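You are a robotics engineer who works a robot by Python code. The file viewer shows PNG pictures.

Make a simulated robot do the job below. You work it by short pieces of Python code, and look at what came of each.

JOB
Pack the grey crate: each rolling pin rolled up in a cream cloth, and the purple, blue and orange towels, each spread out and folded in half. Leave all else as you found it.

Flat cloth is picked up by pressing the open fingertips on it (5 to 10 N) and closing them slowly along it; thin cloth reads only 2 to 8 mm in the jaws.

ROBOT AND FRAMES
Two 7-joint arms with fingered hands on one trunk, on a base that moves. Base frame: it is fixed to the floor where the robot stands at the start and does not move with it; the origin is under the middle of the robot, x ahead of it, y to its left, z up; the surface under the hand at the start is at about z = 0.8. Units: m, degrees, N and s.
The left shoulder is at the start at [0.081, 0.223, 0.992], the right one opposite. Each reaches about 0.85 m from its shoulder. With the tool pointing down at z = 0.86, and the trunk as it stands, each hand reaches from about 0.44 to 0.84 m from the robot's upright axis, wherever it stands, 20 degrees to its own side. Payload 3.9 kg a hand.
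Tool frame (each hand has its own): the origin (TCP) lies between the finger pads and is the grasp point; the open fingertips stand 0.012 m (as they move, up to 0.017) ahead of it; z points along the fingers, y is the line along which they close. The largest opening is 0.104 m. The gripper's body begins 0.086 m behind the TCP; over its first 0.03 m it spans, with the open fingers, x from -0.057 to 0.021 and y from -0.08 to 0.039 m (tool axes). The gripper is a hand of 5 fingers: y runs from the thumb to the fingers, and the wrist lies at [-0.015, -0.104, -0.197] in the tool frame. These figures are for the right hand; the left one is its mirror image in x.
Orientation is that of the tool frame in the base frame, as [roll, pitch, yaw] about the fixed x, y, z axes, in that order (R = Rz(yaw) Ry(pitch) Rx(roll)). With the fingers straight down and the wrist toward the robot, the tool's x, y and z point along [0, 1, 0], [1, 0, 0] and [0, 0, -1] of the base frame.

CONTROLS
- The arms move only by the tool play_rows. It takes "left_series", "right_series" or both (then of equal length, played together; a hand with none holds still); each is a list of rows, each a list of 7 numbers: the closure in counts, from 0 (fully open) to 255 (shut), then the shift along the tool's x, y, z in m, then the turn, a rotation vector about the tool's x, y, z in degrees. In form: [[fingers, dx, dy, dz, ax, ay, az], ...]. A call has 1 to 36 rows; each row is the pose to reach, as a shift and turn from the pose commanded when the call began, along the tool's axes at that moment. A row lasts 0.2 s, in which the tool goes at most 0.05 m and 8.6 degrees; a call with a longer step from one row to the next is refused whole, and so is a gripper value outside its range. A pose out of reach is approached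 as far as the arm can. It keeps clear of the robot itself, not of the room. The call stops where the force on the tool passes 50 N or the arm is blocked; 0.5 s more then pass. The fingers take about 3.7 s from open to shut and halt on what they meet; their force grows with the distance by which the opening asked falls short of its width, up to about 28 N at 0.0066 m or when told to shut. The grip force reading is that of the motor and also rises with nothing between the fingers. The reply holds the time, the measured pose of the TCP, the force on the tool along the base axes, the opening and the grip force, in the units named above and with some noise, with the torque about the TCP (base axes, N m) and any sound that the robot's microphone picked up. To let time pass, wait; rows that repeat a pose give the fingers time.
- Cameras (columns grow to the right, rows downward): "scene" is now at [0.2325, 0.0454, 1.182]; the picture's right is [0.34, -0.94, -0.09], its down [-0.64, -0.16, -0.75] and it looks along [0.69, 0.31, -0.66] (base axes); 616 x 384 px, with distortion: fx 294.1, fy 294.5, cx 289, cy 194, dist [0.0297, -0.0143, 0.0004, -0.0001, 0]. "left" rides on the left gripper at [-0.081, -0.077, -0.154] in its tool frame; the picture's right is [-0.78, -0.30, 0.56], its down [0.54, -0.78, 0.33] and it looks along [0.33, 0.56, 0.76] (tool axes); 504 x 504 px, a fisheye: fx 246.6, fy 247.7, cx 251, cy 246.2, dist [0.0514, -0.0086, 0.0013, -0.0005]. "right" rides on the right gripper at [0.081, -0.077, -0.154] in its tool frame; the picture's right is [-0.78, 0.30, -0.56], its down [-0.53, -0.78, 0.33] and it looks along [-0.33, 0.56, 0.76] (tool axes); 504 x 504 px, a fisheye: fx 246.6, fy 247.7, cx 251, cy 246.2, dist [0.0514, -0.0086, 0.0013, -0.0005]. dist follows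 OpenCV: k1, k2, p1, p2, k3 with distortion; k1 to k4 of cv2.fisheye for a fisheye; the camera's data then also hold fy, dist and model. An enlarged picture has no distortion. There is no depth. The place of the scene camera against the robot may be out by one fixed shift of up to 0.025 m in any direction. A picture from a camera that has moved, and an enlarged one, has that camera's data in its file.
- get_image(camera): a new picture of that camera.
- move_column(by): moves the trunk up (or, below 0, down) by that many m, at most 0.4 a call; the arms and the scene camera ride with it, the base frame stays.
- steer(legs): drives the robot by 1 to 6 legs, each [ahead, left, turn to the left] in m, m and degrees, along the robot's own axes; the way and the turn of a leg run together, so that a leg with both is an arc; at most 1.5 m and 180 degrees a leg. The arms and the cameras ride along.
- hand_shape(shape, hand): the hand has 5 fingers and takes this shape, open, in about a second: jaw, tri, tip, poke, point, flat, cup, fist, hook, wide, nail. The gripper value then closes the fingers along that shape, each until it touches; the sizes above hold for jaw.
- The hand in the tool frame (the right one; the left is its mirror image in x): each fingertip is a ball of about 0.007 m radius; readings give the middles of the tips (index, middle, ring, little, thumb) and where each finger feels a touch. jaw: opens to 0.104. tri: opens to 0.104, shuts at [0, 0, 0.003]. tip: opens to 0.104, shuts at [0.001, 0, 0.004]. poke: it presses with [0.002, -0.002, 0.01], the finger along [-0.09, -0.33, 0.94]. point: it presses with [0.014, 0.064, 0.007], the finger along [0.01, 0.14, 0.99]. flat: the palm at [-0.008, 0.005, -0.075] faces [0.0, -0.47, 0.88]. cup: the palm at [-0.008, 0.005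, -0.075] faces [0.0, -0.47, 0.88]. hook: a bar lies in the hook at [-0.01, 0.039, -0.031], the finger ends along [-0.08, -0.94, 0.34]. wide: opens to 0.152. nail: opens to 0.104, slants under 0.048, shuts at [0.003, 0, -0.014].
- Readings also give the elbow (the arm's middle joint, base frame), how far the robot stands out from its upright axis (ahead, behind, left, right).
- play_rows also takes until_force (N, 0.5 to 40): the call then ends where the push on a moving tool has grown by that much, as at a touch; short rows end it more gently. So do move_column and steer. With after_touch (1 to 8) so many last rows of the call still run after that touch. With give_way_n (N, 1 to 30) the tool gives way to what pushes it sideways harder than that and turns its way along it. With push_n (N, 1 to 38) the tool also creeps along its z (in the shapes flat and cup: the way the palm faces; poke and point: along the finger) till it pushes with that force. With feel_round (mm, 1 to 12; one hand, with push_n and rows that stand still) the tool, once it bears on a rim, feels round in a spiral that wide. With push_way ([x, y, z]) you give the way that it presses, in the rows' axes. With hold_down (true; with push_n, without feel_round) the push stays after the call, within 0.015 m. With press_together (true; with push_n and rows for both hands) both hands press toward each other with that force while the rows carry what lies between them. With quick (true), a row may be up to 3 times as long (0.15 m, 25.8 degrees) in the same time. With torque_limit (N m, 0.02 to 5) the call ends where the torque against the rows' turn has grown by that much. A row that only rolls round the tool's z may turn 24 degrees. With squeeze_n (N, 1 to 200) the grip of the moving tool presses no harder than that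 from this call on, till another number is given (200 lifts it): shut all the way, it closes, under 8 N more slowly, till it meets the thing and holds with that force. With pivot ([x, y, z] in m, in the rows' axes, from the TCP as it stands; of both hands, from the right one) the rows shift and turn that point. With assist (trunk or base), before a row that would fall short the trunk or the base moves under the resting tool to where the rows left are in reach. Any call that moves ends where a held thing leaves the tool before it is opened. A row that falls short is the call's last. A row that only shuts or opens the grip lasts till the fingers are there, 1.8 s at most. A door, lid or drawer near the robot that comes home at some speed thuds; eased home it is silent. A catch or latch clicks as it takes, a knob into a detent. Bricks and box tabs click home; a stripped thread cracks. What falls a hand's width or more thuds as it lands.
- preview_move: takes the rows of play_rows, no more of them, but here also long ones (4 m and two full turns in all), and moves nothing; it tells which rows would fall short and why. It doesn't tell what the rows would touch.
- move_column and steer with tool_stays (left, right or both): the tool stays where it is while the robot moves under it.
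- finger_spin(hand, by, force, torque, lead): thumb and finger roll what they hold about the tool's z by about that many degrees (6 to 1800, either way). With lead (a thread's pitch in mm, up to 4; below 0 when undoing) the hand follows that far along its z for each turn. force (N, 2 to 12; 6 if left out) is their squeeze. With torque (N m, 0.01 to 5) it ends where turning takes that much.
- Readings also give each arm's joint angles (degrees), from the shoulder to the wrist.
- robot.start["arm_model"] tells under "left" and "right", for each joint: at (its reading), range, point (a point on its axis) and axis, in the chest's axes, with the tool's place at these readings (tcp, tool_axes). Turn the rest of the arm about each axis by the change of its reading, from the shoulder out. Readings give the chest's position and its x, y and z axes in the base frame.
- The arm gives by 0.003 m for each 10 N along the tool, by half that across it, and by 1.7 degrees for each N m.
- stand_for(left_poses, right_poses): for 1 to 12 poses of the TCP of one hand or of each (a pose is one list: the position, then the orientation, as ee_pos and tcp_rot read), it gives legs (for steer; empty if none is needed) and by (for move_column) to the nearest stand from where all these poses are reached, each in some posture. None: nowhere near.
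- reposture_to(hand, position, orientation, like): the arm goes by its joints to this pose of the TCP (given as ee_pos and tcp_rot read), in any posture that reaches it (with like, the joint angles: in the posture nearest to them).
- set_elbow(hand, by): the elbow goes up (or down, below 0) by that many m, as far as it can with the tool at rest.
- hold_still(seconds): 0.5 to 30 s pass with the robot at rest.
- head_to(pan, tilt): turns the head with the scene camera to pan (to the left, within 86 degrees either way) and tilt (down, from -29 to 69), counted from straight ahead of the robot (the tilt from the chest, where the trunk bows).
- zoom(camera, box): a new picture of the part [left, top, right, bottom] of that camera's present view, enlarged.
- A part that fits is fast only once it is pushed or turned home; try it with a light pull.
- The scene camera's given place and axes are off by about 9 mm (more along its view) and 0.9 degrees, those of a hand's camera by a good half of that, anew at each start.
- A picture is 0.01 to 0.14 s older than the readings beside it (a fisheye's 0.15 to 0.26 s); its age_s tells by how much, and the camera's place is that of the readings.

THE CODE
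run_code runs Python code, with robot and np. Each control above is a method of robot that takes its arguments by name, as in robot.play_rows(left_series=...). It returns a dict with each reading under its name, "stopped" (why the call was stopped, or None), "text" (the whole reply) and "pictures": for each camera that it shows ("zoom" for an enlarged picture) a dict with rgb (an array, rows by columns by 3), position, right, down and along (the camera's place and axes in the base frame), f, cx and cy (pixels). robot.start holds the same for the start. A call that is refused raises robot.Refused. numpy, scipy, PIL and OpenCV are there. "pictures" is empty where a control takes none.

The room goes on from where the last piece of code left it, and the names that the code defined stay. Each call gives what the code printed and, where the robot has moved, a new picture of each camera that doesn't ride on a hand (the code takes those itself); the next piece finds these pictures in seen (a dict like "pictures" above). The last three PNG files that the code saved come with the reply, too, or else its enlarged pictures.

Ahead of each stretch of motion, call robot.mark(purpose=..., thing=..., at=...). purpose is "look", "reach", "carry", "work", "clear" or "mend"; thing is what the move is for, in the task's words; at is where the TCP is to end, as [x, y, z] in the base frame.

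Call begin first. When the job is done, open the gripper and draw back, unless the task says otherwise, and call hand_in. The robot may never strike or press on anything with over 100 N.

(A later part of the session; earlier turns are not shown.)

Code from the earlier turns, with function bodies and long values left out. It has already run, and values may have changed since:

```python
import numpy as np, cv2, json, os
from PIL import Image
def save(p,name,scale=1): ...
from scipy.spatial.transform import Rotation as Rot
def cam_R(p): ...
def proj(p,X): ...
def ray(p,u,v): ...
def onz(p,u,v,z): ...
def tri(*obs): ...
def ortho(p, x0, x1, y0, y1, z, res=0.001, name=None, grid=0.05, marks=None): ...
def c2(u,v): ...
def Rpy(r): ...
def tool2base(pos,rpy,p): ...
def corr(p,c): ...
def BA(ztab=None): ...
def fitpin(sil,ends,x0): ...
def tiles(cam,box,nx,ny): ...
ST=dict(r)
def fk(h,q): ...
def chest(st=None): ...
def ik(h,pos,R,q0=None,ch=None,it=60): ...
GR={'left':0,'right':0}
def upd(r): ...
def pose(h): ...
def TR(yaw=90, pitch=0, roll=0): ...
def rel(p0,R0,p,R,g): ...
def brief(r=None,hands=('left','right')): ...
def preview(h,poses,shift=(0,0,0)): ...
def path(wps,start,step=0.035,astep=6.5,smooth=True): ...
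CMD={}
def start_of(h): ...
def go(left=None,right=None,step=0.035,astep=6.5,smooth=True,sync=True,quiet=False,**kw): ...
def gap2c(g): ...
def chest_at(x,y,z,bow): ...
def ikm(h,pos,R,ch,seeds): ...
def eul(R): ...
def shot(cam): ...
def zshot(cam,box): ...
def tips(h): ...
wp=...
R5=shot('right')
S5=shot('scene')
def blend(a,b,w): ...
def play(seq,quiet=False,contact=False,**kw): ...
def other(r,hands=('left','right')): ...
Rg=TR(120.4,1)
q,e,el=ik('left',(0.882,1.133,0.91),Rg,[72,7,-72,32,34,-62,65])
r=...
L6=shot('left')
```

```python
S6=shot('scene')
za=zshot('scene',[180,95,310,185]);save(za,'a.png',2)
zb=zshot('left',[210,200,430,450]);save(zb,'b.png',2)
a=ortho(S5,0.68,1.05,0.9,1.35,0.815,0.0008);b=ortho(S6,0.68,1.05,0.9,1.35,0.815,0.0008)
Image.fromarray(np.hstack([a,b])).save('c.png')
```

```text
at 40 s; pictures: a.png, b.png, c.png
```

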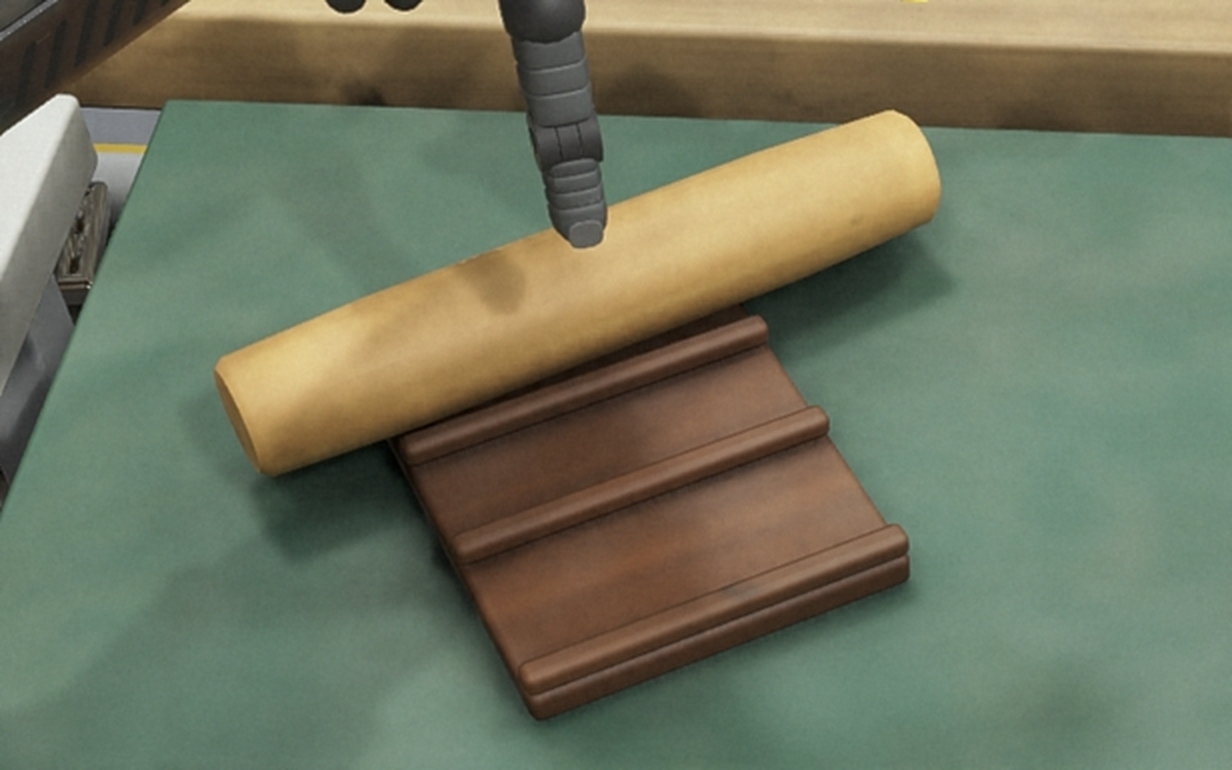

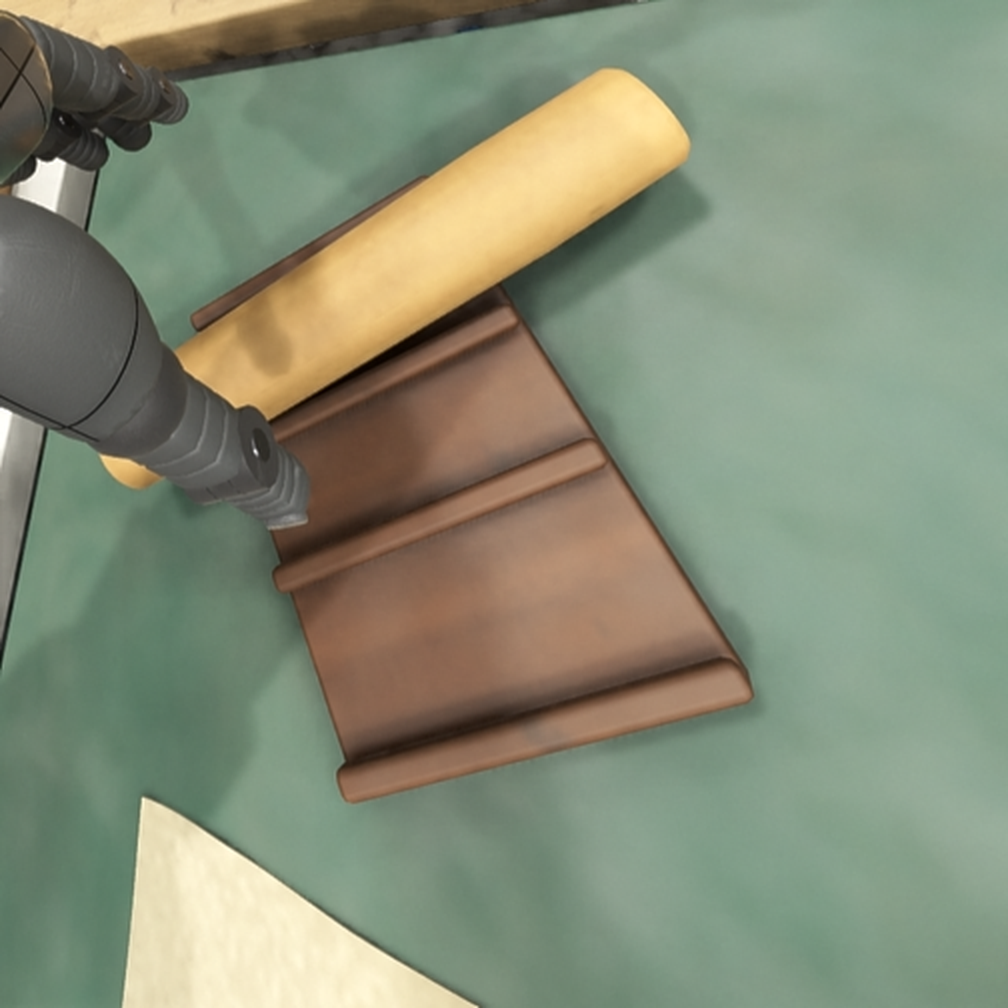

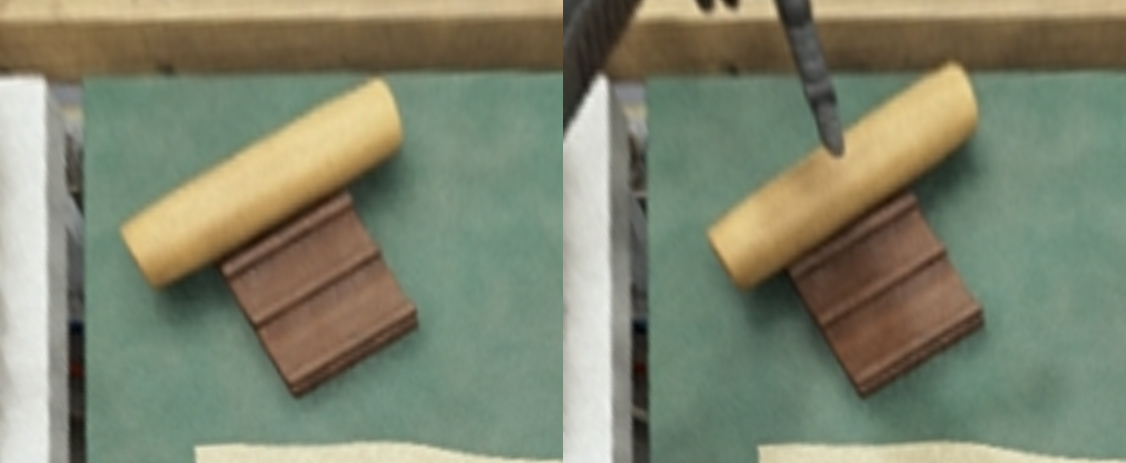

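```python
pf=fitpin([(za,[(460,262),(700,177),(440,421),(720,312)]),(zb,[(300,268),(460,158),(340,376),(500,283)])],[(za,(238,418),1),(za,(903,168),-1),(zb,(645,112),-1)],[0.88,1.12,0.83,2.1,0.02,0.11])
```

```text
[0.8897 1.1219 0.8264 2.1721 0.0205 0.112 ] 124.45438402514071 [ 0.0005 -0.0006  0.      0.0001 -0.0006  0.0006 -0.0001  0.0002  0.0002
  0.0005 -0.0002  0.0003  0.0004  0.0002]
at 40 s; pictures: none, as the robot has not moved
```

```python
robot.mark(purpose='reach',thing='far rolling pin',at=[0.8885,1.1218,0.8325])
Rg=TR(124.4,0)
r=go(left=[((0.8885,1.1218,0.865),Rg,gap2c(0.072),3),((0.8885,1.1218,0.8328),Rg,gap2c(0.058),3),(None,None,gap2c(0.028),1),(None,None,gap2c(0.028),1)],squeeze_n=18)
save(shot('left'),'l.png',2)
```

```text
> left_mean force: [0.17, 0.32, -0.15]
  > left_touch: [[-0.0062, 0.0177, 0.0044], [0.0107, 0.0192, 0.0039], [0.0264, 0.0176, 0.0004], -, [-0.0017, -0.02, 0.0028]]
  > right_mean force: [0.09, 0.07, 0.07]
  > left joints allow a turn about the tool's z of: [70.0, -10.0]
left [0.8884, 1.1221, 0.8318] [-180.0, -0.1, 124.2] F [-0.1, 0.2, -0.2] gap 0.0325 gf 17.3 q [70, 6, -68, 33, 28, -66, 70]
at 43 s; pictures: scene, l.png
```

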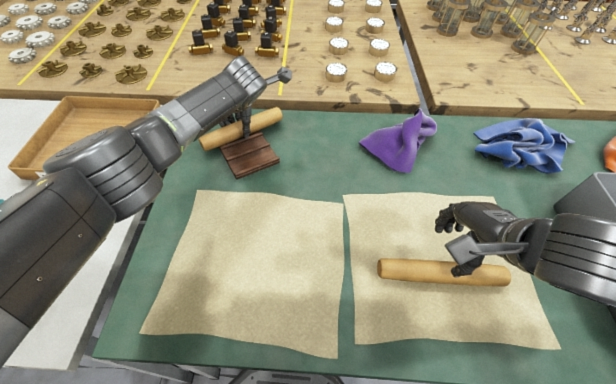

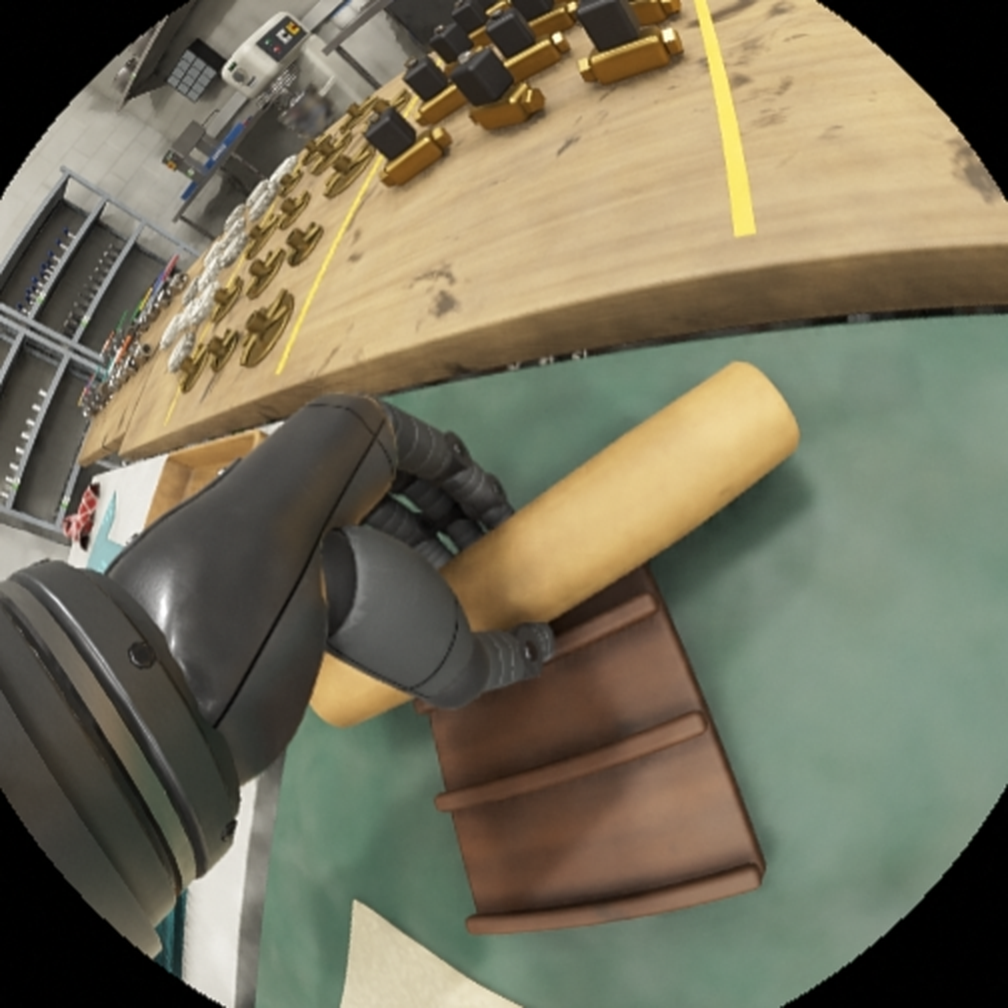

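```python
robot.mark(purpose='carry',thing='far rolling pin onto the left cream cloth',at=[0.505,1.041,0.823])
r=go(left=[((0.887,1.121,0.87),Rg,None,3),((0.83,1.07,0.905),TR(114),None)])
r=other(robot.steer(legs=[[-0.15,0.085,0]]));brief(r);print(ST['robot x, y, heading'])
r=go(left=[((0.55,1.07,0.885),TR(93),None),((0.505,1.041,0.838),TR(87),None,3)])
L7=shot('left');save(L7,'l.png',2);S7=shot('scene');save(S7,'s.png',2)
```

```text
> left_touch: [[-0.0063, 0.0186, 0.0043], [0.0105, 0.0182, 0.0034], [0.0282, 0.0175, -0.0006], -, [-0.0004, -0.0214, 0.0029]]
  > left joints allow a turn about the tool's z of: [100.0, -50.0]
left [0.8297, 1.0692, 0.9054] [-179.8, -0.3, 113.9] F [0.0, 0.2, -2.2] gap 0.0319 gf 15.7 q [71, 16, -69, 68, 31, -83, 72]
  > left_touch: [[-0.0058, 0.0178, 0.0039], [0.0101, 0.0186, 0.0039], [0.0275, 0.0166, 0.0], -, [0.0, -0.022, 0.003]]
left [0.684, 1.1528, 0.9041] [-179.8, -0.1, 113.9] F [0.1, 0.0, -2.4] gap 0.0319 gf 14.7 q [71, 16, -69, 68, 31, -83, 72]
right [0.3948, 0.7823, 0.8957] [-179.6, -0.2, 92.4] F [0.1, 0.0, 0.1] gap 0.0624 gf 0.0 q [66, 76, -87, 140, 34, -66, 72]
[0.0407, 1.0439, -0.3]
  > left_touch: [[-0.0063, 0.0185, 0.004], [0.0111, 0.0172, 0.0041], [0.0268, 0.0165, 0.0], -, [0.0, -0.0212, 0.0028]]
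  > left joints allow a turn about the tool's z of: [220.0, -110.0]
left [0.5032, 1.0433, 0.839] [179.8, -0.1, 87.0] F [0.1, 0.1, -1.9] gap 0.0316 gf 14.5 q [58, 20, -79, 103, 23, -86, 76]
   off left [-0.0018  0.0023  0.001 ]
at 50 s; pictures: scene, l.png, s.png
```

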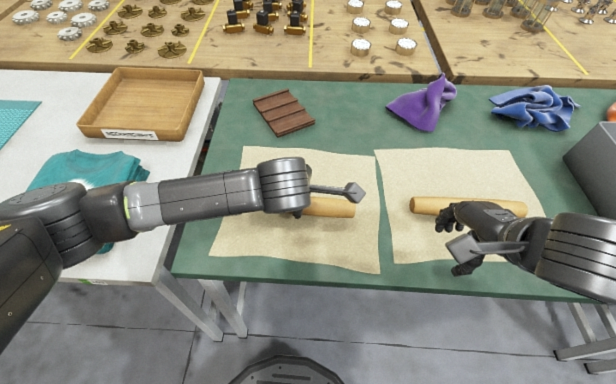

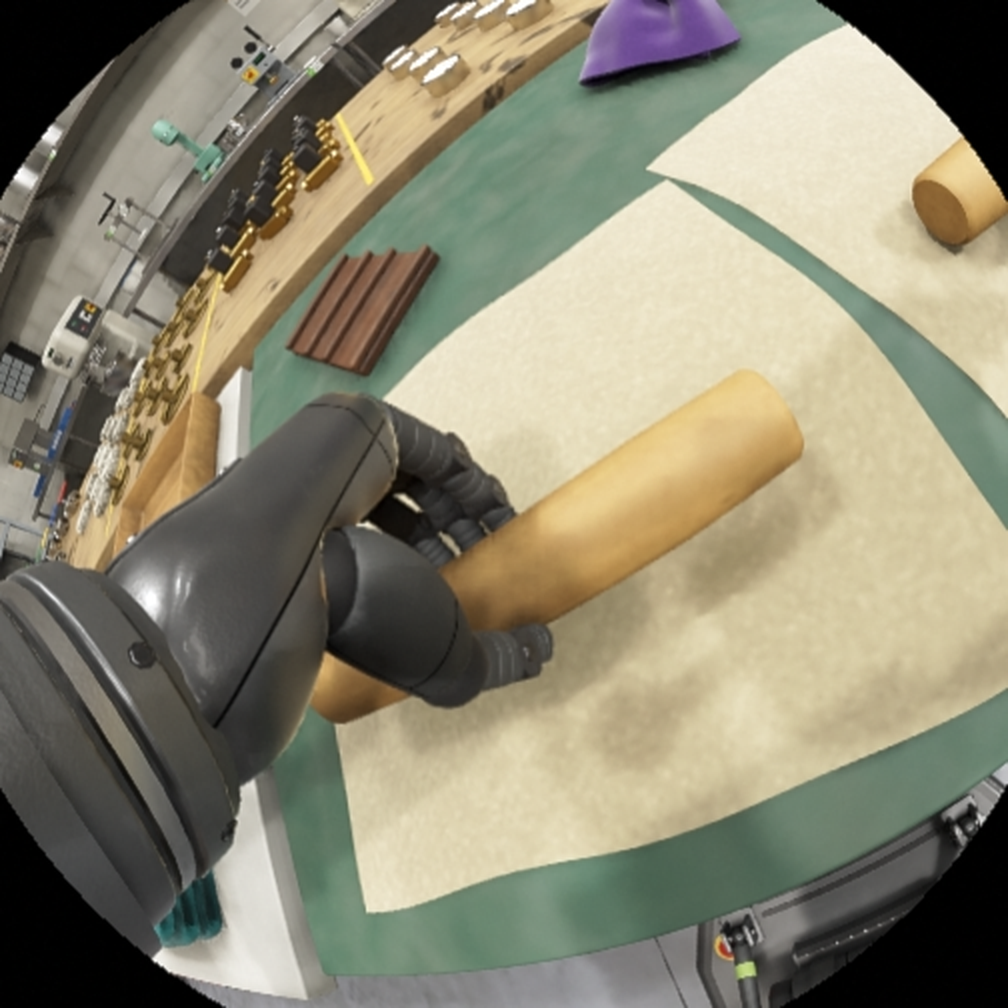

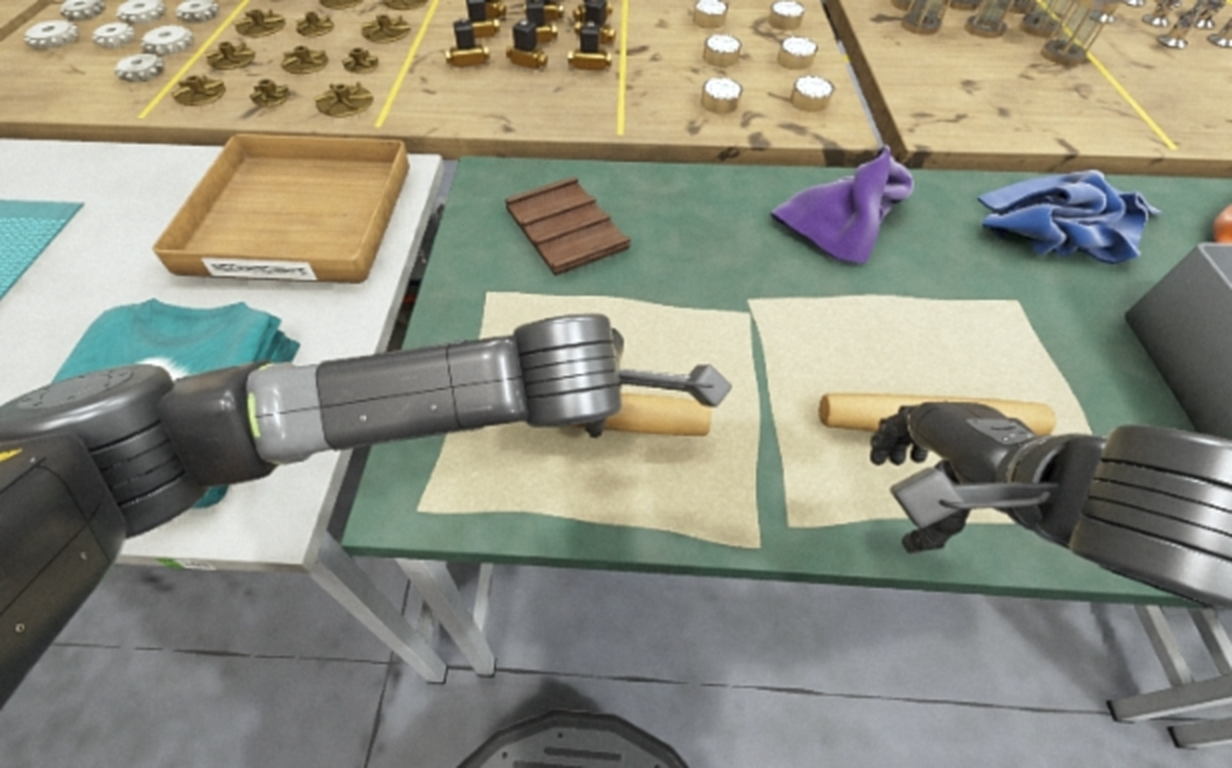

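```python
r=go(left=[((0.506,1.041,0.829),TR(87),None,1)],quiet=True)
r=go(left=[((0.506,1.041,0.8205),TR(87),None,3)],until_force=2.5)
def preview2(lp,rp):
    a={}
    for h,ps in(('left',lp),('right',rp)):
        p0,R0,g=start_of(h);a[h+'_series']=[rel(p0,R0,p,R,int(g)) for p,R in ps]
    return robot.preview_move(**a)['text']
for d,yw in((0.105,0),(0.105,10),(0.115,5),(0.125,0)):
    print(d,yw,preview2([((0.46,1.048+d,0.87),TR(87-yw)),((0.42,1.048+d,0.811),TR(87-yw)),((0.53,1.04+d,0.86),TR(87-yw,-15))],[((0.41,1.048-d,0.87),TR(87+yw)),((0.41,1.048-d,0.811),TR(87+yw)),((0.52,1.04-d,0.86),TR(87+yw,-15))]).split('\nleft fingertips')[0])
```

```text
STOPPED: stopped in row 3 (left hand): the force on the tool changed by as much as was asked; the commanded pose now lies on the row's line, as far along as the tool got
  > left_touch: [[-0.0058, 0.0178, 0.0043], [0.0101, 0.0168, 0.0041], [0.0273, 0.0174, -0.0004], -, [-0.0004, -0.0215, 0.0027]]
  > left joints allow a turn about the tool's z of: [210.0, -120.0]
  > stopped in row 3 (left hand): the force on the tool changed by as much as was asked; the commanded pose now lies on the row's line, as far along as the tool got
left [0.506, 1.0412, 0.8223] [179.7, 0.0, 87.0] F [-0.9, 0.2, -0.1] gap 0.0316 gf 15.3 q [57, 20, -80, 101, 21, -83, 76]
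0.105 0 every row is in reach
0.105 10 every row is in reach
0.115 5 every row is in reach
0.125 0 every row is in reach
at 52 s; pictures: scene
```

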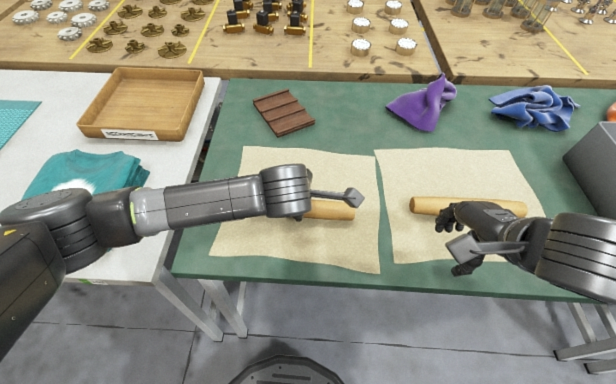

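```python
robot.mark(purpose='reach',thing='near edge of the left cream cloth',at=[0.41,1.16,0.811])
r=go(left=[(None,None,gap2c(0.046),1),((0.506,1.041,0.826),None,gap2c(0.06),2),((0.504,1.043,0.868),None,gap2c(0.06),2),((0.44,1.14,0.87),TR(81),gap2c(0.04),4),((0.410,1.16,0.825),TR(80),gap2c(0.036),3)],
     right=[(None,None,None,1),(None,None,None,2),((0.395,0.79,0.893),None,gap2c(0.055),2),((0.396,0.915,0.865),TR(94),gap2c(0.04),4),((0.396,0.936,0.825),TR(94),gap2c(0.036),3)],sync=False)
print(tips('left'),tips('right'))
L8=shot('left');R8=shot('right');S8=shot('scene')
save(L8,'l.png',2);save(R8,'r.png',2)
a=ortho(L8,0.33,0.60,0.98,1.28,0.801,0.0005,'a.png',0.02,marks=tips('left'));b=ortho(R8,0.33,0.60,0.82,1.12,0.801,0.0005,'b.png',0.02,marks=tips('right'))
Image.fromarray(np.hstack([np.array(Image.open('a.png')),np.array(Image.open('b.png'))])).save('c.png')
save(L8,'l.png',2);save(R8,'r.png',2)
```

```text
> left joints allow a turn about the tool's z of: [240.0, -90.0]
  > right joints allow a turn about the tool's z of: [80.0, -70.0]
left [0.4101, 1.1603, 0.825] [-179.9, 0.2, 80.1] F [0.2, 0.1, -0.2] gap 0.0353 gf 0.2 q [49, 46, -80, 128, 19, -79, 73]
right [0.3946, 0.9372, 0.8263] [179.9, -0.1, 94.0] F [0.1, -0.2, 0.3] gap 0.0367 gf 0.2 q [58, 42, -92, 130, 18, -85, 87]
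   off right [-0.0014  0.0012  0.0013]
[[0.4331 1.1504 0.8218]
 [0.436  1.1676 0.8203]
 [0.4407 1.1823 0.8248]
 [0.4437 1.1984 0.837 ]
 [0.3846 1.1653 0.8217]] [[0.4198 0.9446 0.8226]
 [0.4219 0.9278 0.8221]
 [0.4219 0.9118 0.8262]
 [0.4251 0.8961 0.8387]
 [0.3688 0.9352 0.8235]]
Traceback (most recent call last):
  File "code26", line 8, in <module>
    a=ortho(L8,0.33,0.60,0.98,1.28,0.801,0.0005,'a.png',0.02,marks=tips('left'));b=ortho(R8,0.33,0.60,0.82,1.12,0.801,0.0005,'b.png',0.02,marks=tips('right'))
  File "code3", line 58, in ortho
    for m in (marks or []):
              ^^^^^^^^^^^
ValueError: The truth value of an array with more than one element is ambiguous. Use a.any() or a.all()
at 56 s; pictures: scene, l.png, r.png
```

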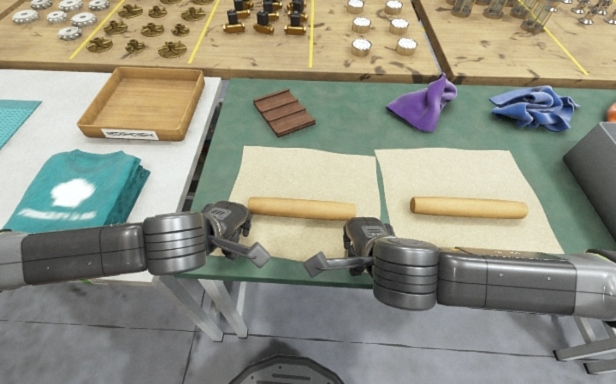

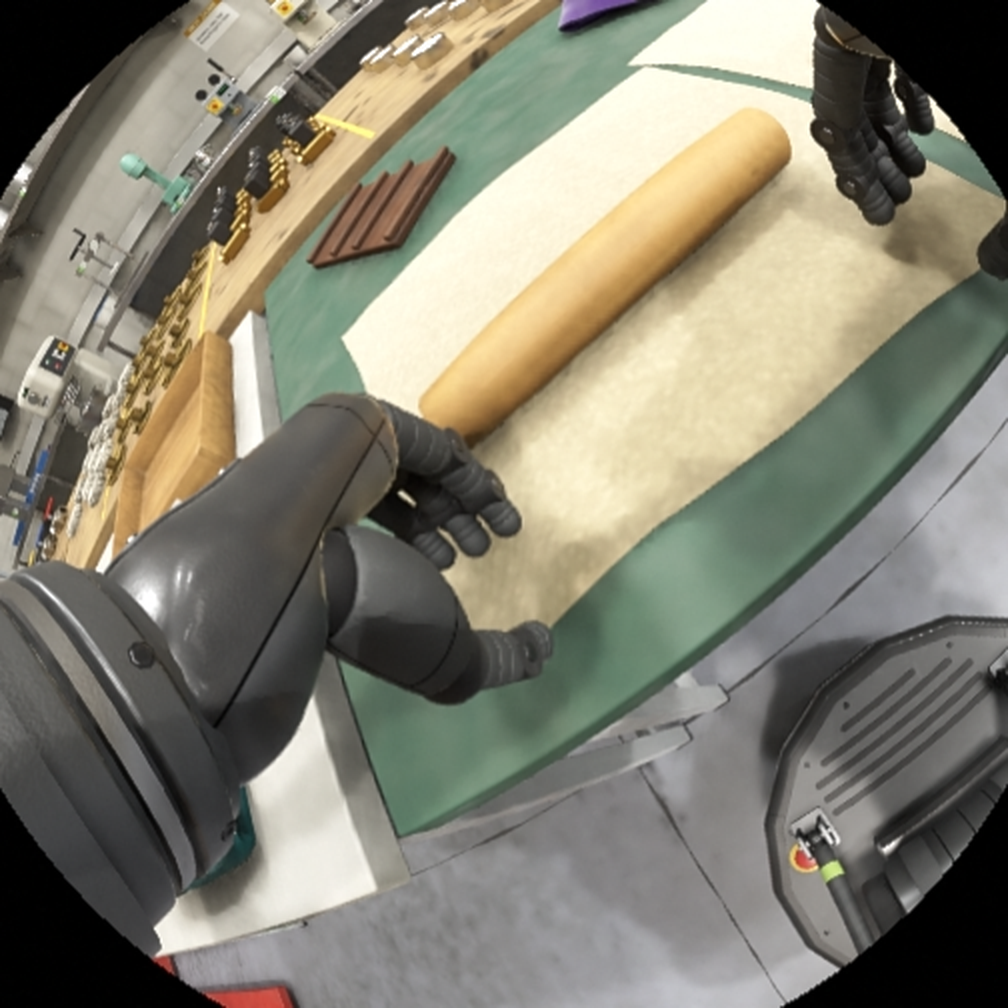

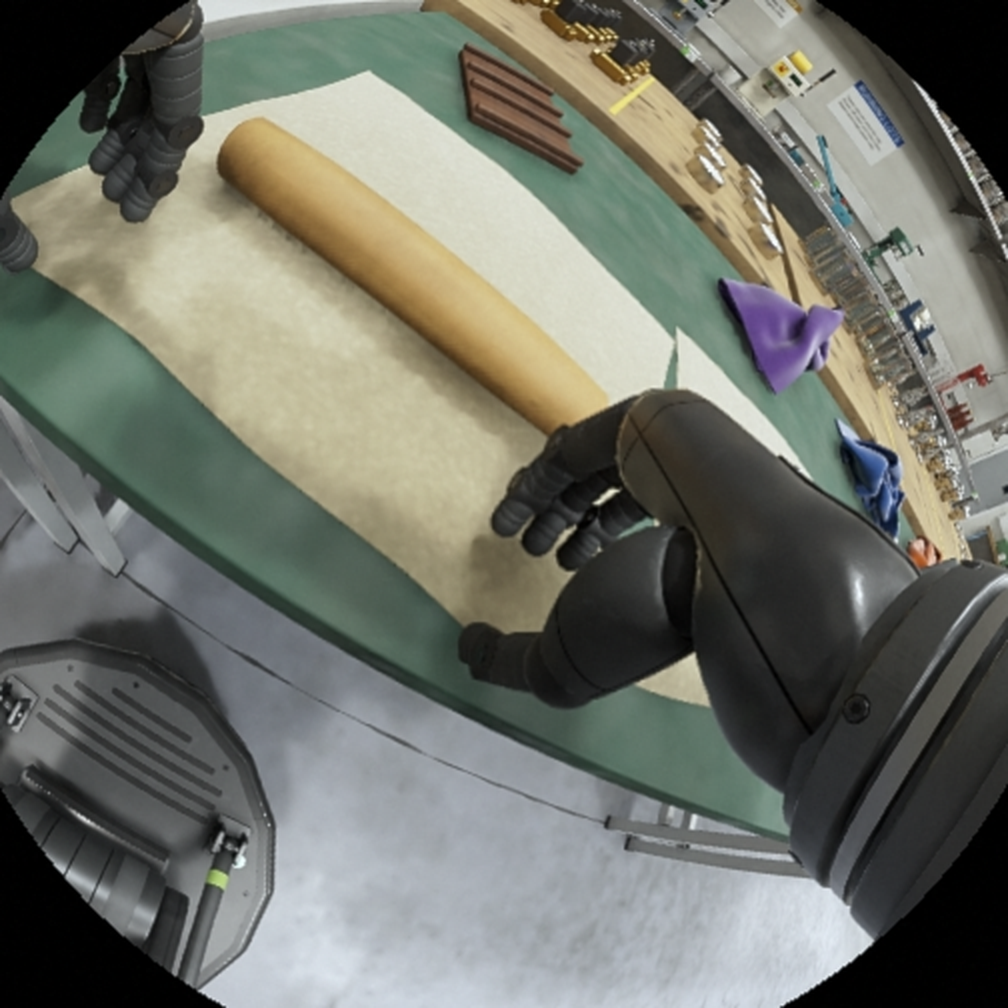

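```python
def side(names,out):
    ims=[np.array(Image.open(n).convert('RGB')) for n in names];H=max(i.shape[0] for i in ims)
    Image.fromarray(np.hstack([np.pad(i,((0,H-i.shape[0]),(0,4),(0,0))) for i in ims])).save(out)
os.makedirs('/tmp/w',exist_ok=True)
ortho(L8,0.33,0.60,0.98,1.28,0.801,0.0005,'/tmp/w/a.png',0.02,marks=list(tips('left')));ortho(R8,0.33,0.60,0.82,1.12,0.801,0.0005,'/tmp/w/b.png',0.02,marks=list(tips('right')))
side(['/tmp/w/a.png','/tmp/w/b.png'],'c.png')
```

```text
at 56 s; pictures: a.png, b.png, c.png
```

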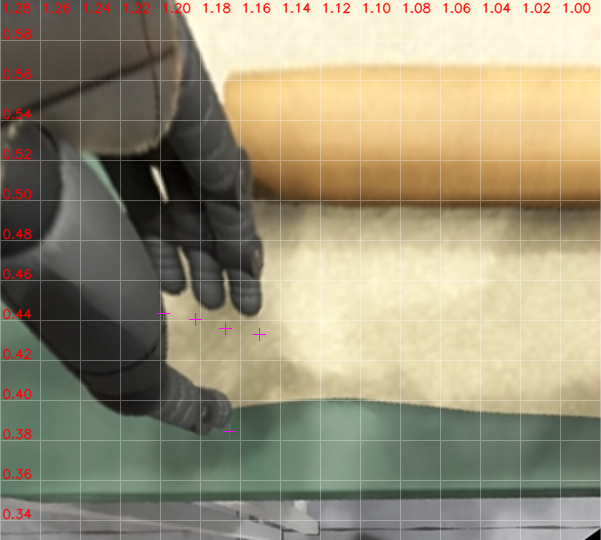

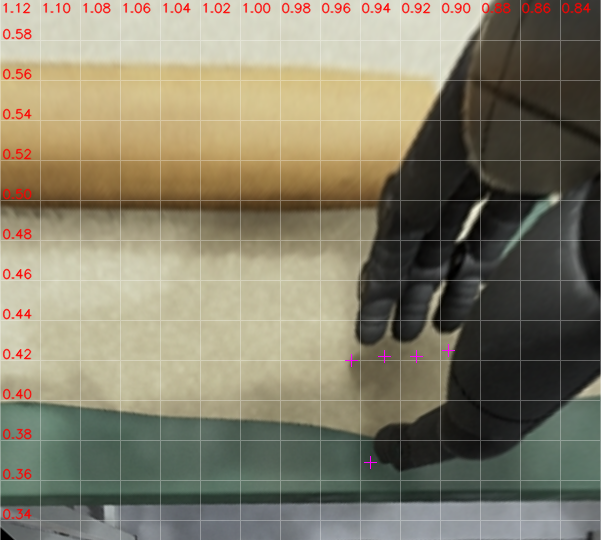

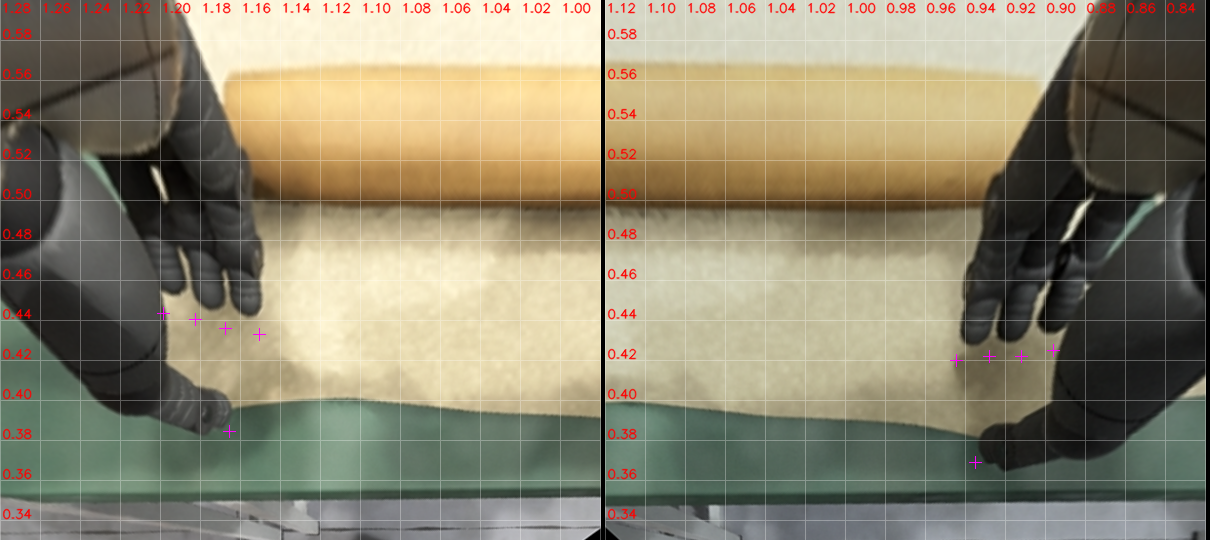

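```python
PL=np.array([0.4105,1.1603,0.8125]);PR=np.array([0.3965,0.937,0.8125])
r=go(left=[(PL,TR(80),None,2)],right=[(PR,TR(94),None,2)],quiet=True)
r=go(left=[(PL,TR(80),None,4)],right=[(PR,TR(94),None,4)],push_n=6)
print(tips('left'),tips('right'))
```

```text
> right_touch: [-, -, -, -, [0.0036, -0.0298, 0.012]]
  > left joints allow a turn about the tool's z of: [240.0, -90.0]
  > right joints allow a turn about the tool's z of: [40.0, -70.0]
left [0.41, 1.16, 0.8123] [179.7, 0.2, 80.1] F [0.5, 0.4, 4.5] gap 0.0381 gf 0.1 q [47, 46, -80, 127, 17, -77, 73]
right [0.3974, 0.9378, 0.8122] [179.9, -0.2, 94.1] F [-0.3, -0.2, 5.9] gap 0.0364 gf 0.1 q [56, 42, -92, 128, 16, -83, 87]
[[0.4331 1.1501 0.8092]
 [0.436  1.1673 0.8078]
 [0.4406 1.182  0.8122]
 [0.4435 1.1982 0.8245]
 [0.3844 1.1647 0.8101]] [[0.4225 0.9452 0.8085]
 [0.4224 0.9291 0.8081]
 [0.4248 0.9125 0.812 ]
 [0.428  0.8967 0.8245]
 [0.3706 0.936  0.8097]]
at 59 s; pictures: scene
```

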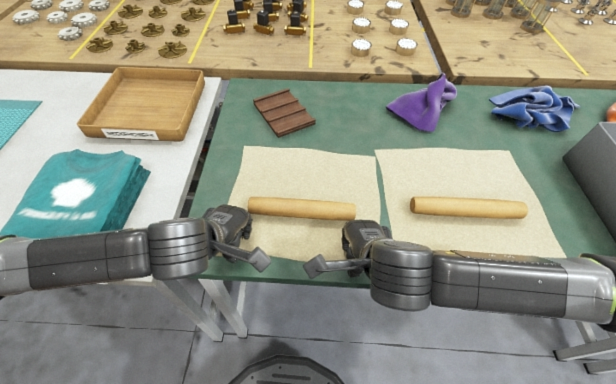

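```python
robot.mark(purpose='work',thing='pinch the near edge of the left cream cloth',at=[0.424,1.158,0.812])
def pinch_seq(h,R,g0,shift,n=9,hold=2,pre=2):
    p0,R0,_=start_of(h);d=R[:,1].copy();d[2]=0;d/=np.linalg.norm(d)
    s=[(p0,blend(R0,R,(i+1)/pre),GR[h]) for i in range(pre)]
    for i in range(1,n+1):
        s.append((p0+d*shift*i/n,R,gap2c(g0*(1-i/n))))
    return s+[(s[-1][0],R,255)]*hold
r=play({'left':pinch_seq('left',TR(80,-3),0.036,0.013),'right':pinch_seq('right',TR(94,-3),0.036,0.013)},push_n=7,squeeze_n=20)
print(tips('left'),tips('right'))
zl=zshot('left',[190,210,340,360]);zr=zshot('right',[164,210,314,360]);save(zl,'/tmp/w/a.png');save(zr,'/tmp/w/b.png');side(['/tmp/w/a.png','/tmp/w/b.png'],'c.png')
save(shot('left'),'l.png',2);save(shot('right'),'r.png',2)
```

```text
> left_mean force: [-0.44, 0.25, 8.39]
  > right_mean force: [-0.4, -0.74, 9.25]
  > left joints allow a turn about the tool's z of: [230.0, -100.0]
  > right joints allow a turn about the tool's z of: [90.0, -240.0]
left [0.4221, 1.1569, 0.8124] [-177.0, 0.2, 80.0] F [-0.3, -0.8, 6.8] gap 0.0 gf 19.9 q [49, 44, -79, 123, 23, -77, 70]
right [0.4104, 0.9387, 0.8124] [-177.4, 0.1, 94.0] F [1.5, -0.6, 9.7] gap 0.0 gf 10.8 q [58, 41, -90, 124, 22, -82, 84]
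[[0.4233 1.1511 0.8082]
 [0.4258 1.1677 0.8083]
 [0.4262 1.1838 0.8128]
 [0.4315 1.1998 0.8241]
 [0.418  1.1588 0.8093]] [[0.4135 0.9454 0.8086]
 [0.4118 0.9278 0.8085]
 [0.4121 0.9119 0.8115]
 [0.4171 0.897  0.8241]
 [0.4059 0.9378 0.8084]]
at 64 s; pictures: scene, c.png, l.png, r.png
```

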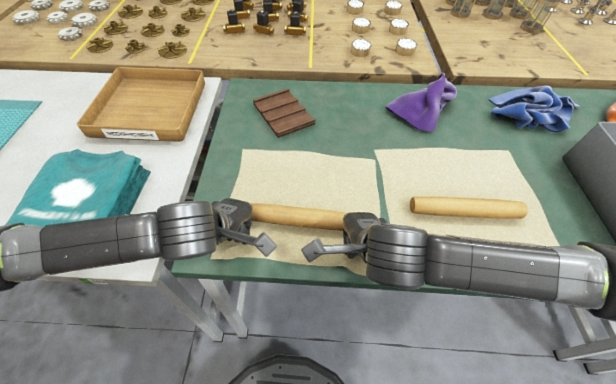

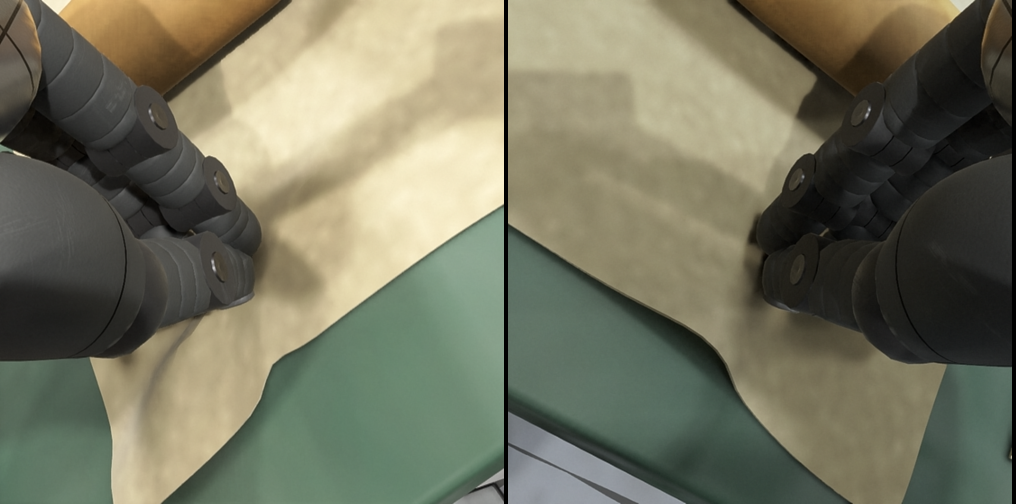

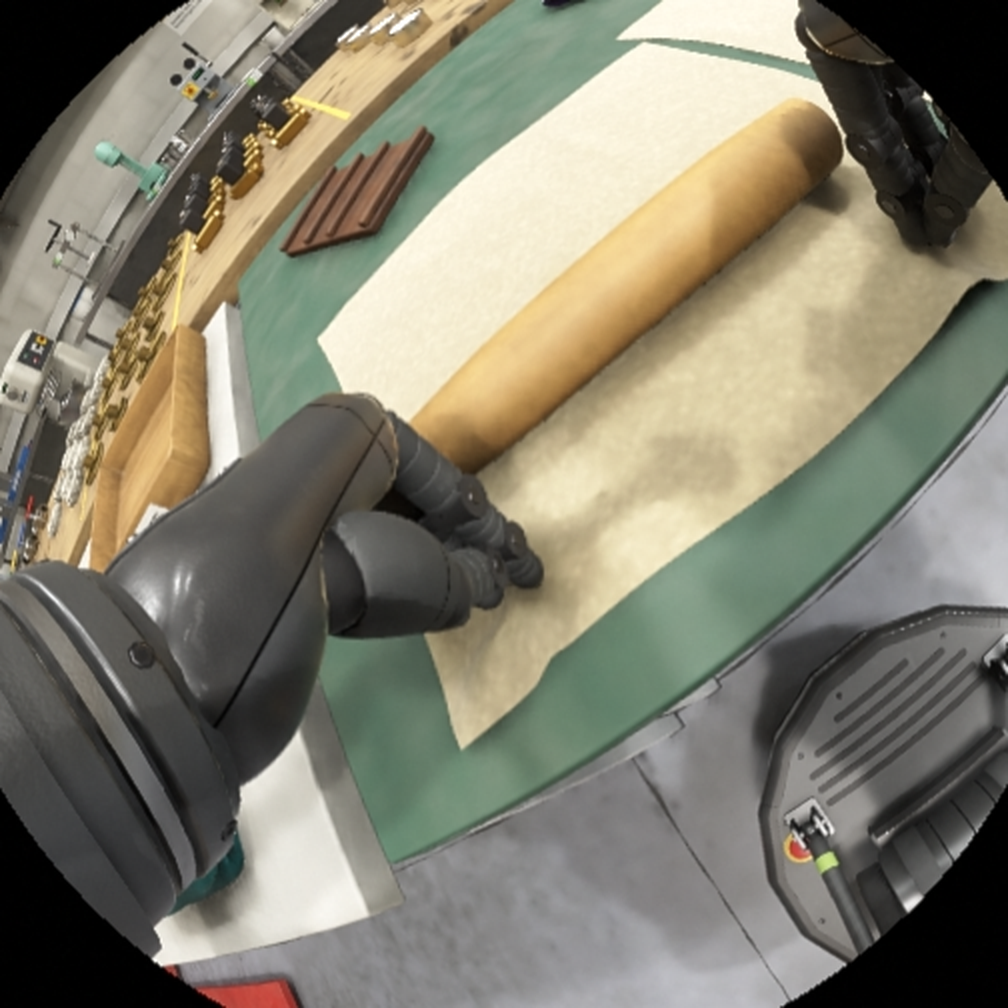

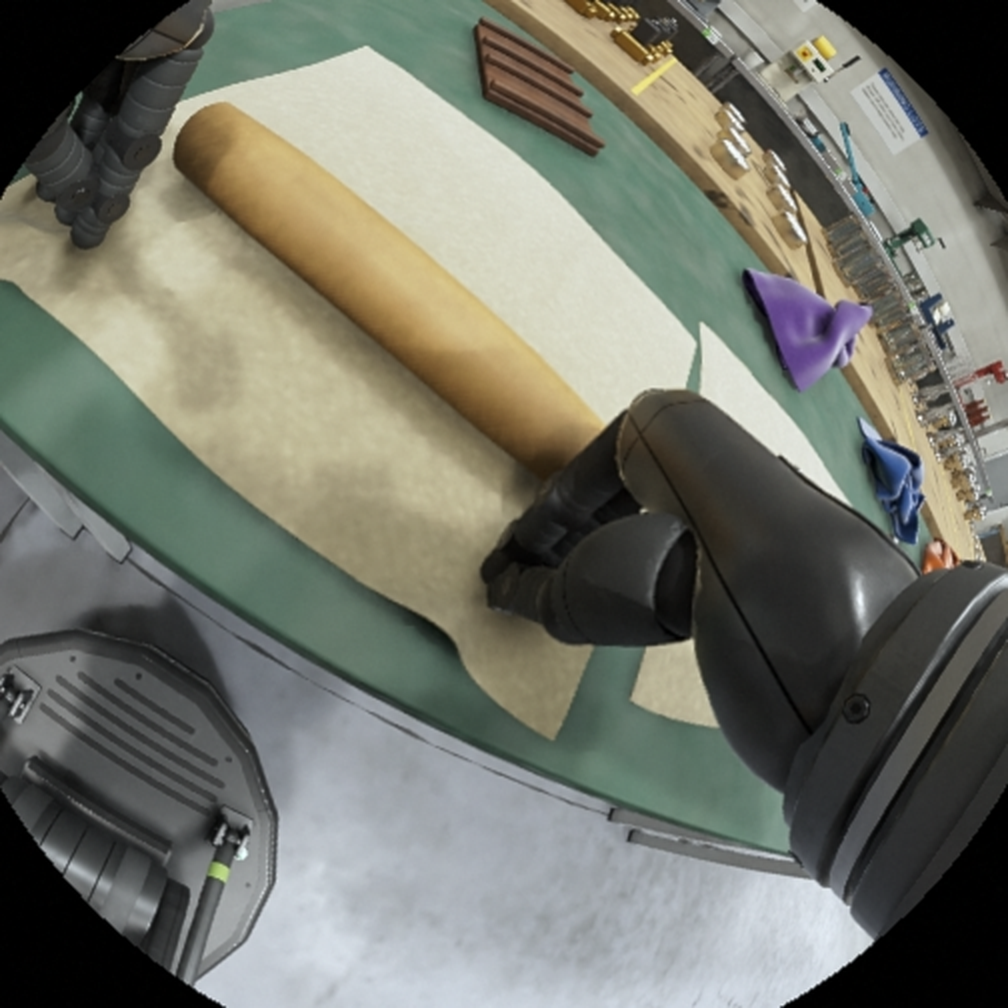

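```python
robot.mark(purpose='mend',thing='near edge of the left cream cloth',at=[0.42,1.17,0.825])
r=go(left=[((0.422,1.157,0.826),TR(80,-2),255,2)],right=[((0.410,0.9387,0.826),TR(94,-2),255,2)])
zl=zshot('left',[190,210,340,360]);zr=zshot('right',[164,210,314,360]);save(zl,'/tmp/w/a.png');save(zr,'/tmp/w/b.png');side(['/tmp/w/a.png','/tmp/w/b.png'],'c.png')
L8=shot('left');R8=shot('right')
ortho(L8,0.33,0.60,0.98,1.28,0.801,0.0005,'/tmp/w/a.png',0.02,marks=list(tips('left')));ortho(R8,0.33,0.60,0.82,1.12,0.801,0.0005,'/tmp/w/b.png',0.02,marks=list(tips('right')))
side(['/tmp/w/a.png','/tmp/w/b.png'],'d.png')
```

```text
> left joints allow a turn about the tool's z of: [240.0, -100.0]
  > right joints allow a turn about the tool's z of: [90.0, -250.0]
left [0.4225, 1.1576, 0.8221] [-177.9, -0.2, 79.9] F [-0.1, 0.1, -0.3] gap 0.0 gf 5.6 q [50, 44, -78, 125, 23, -78, 70]
right [0.409, 0.9382, 0.8209] [-177.7, 0.1, 94.1] F [0.0, -0.1, 0.1] gap 0.0 gf 19.7 q [58, 41, -90, 126, 22, -83, 84]
   off left [ 0.0005  0.0006 -0.0039]
   off right [-0.001  -0.0005 -0.0051]
at 66 s; pictures: scene, a.png, b.png, d.png
```

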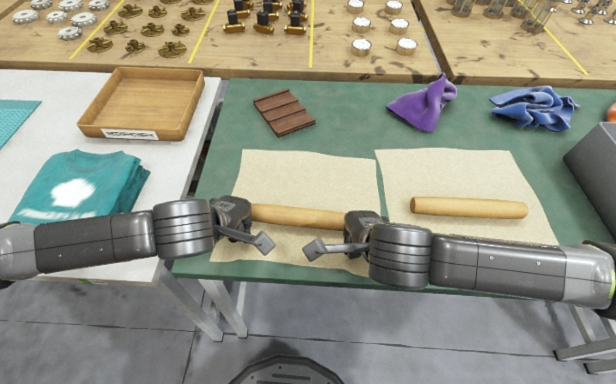

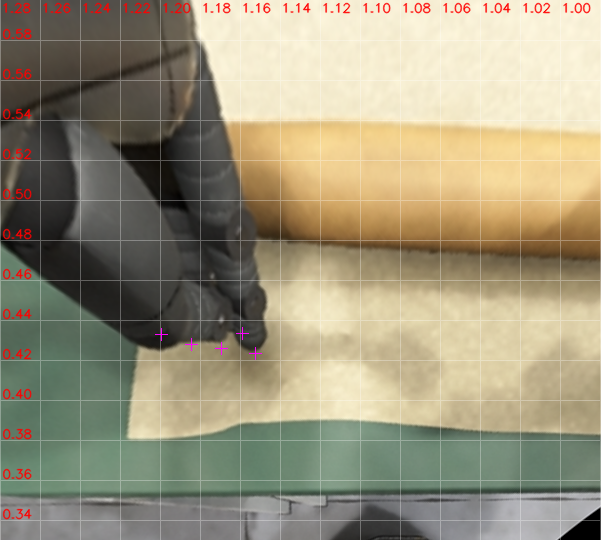

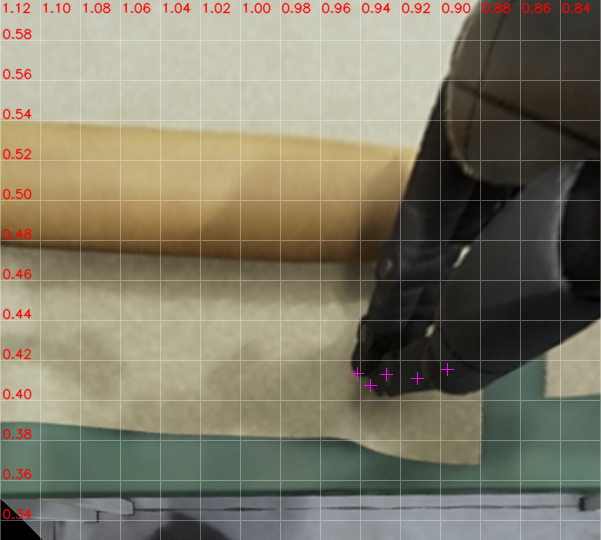

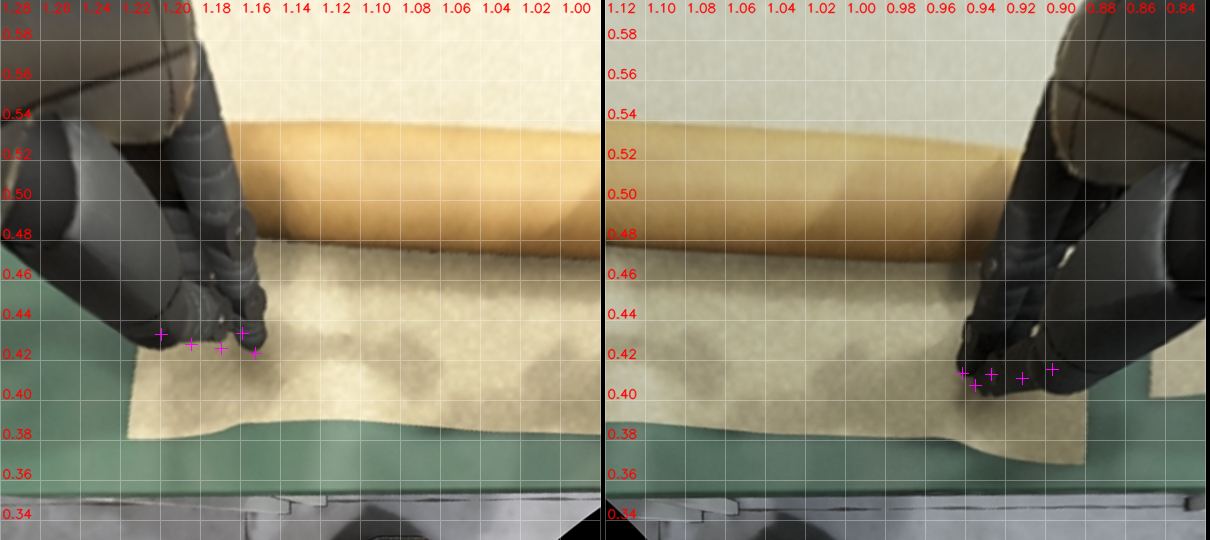

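```python
robot.mark(purpose='work',thing='pinch the near edge of the left cream cloth',at=[0.45,1.171,0.812])
g=gap2c(0.055)
PL=np.array([0.4275,1.173,0.8135]);PR=np.array([0.4145,0.911,0.8135])
r=go(left=[(PL+[0,0,0.01],TR(87,-1),g*0.8+50,4),(PL+[0,0,0.008],None,g,5),(PL,None,g,2)],right=[(PR+[0,0,0.01],TR(88,-1),g*0.8+50,4),(PR+[0,0,0.008],None,g,5),(PR,None,g,2)],sync=False)
print(tips('left'),tips('right'))
L8=shot('left');R8=shot('right')
ortho(L8,0.33,0.60,0.98,1.28,0.801,0.0005,'/tmp/w/a.png',0.02,marks=list(tips('left')));ortho(R8,0.33,0.60,0.82,1.12,0.801,0.0005,'/tmp/w/b.png',0.02,marks=list(tips('right')))
side(['/tmp/w/a.png','/tmp/w/b.png'],'d.png')
```

```text
> left joints allow a turn about the tool's z of: [240.0, -90.0]
  > right joints allow a turn about the tool's z of: [80.0, -70.0]
left [0.4276, 1.1732, 0.8135] [-179.0, 0.1, 86.9] F [-0.2, 0.2, 1.0] gap 0.0543 gf 0.0 q [47, 45, -77, 124, 19, -80, 76]
right [0.4144, 0.9106, 0.8126] [-179.0, -0.1, 88.2] F [0.1, -0.2, 1.0] gap 0.0543 gf 0.0 q [56, 44, -89, 126, 19, -83, 88]
[[0.4624 1.1656 0.8082]
 [0.4626 1.1822 0.8085]
 [0.4639 1.1997 0.8127]
 [0.4672 1.2147 0.8249]
 [0.3918 1.1762 0.8112]] [[0.4489 0.9155 0.808 ]
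 [0.4496 0.8982 0.8083]
 [0.4489 0.8814 0.8116]
 [0.4503 0.8665 0.8246]
 [0.3785 0.9123 0.811 ]]
at 70 s; pictures: scene, a.png, b.png, d.png
```

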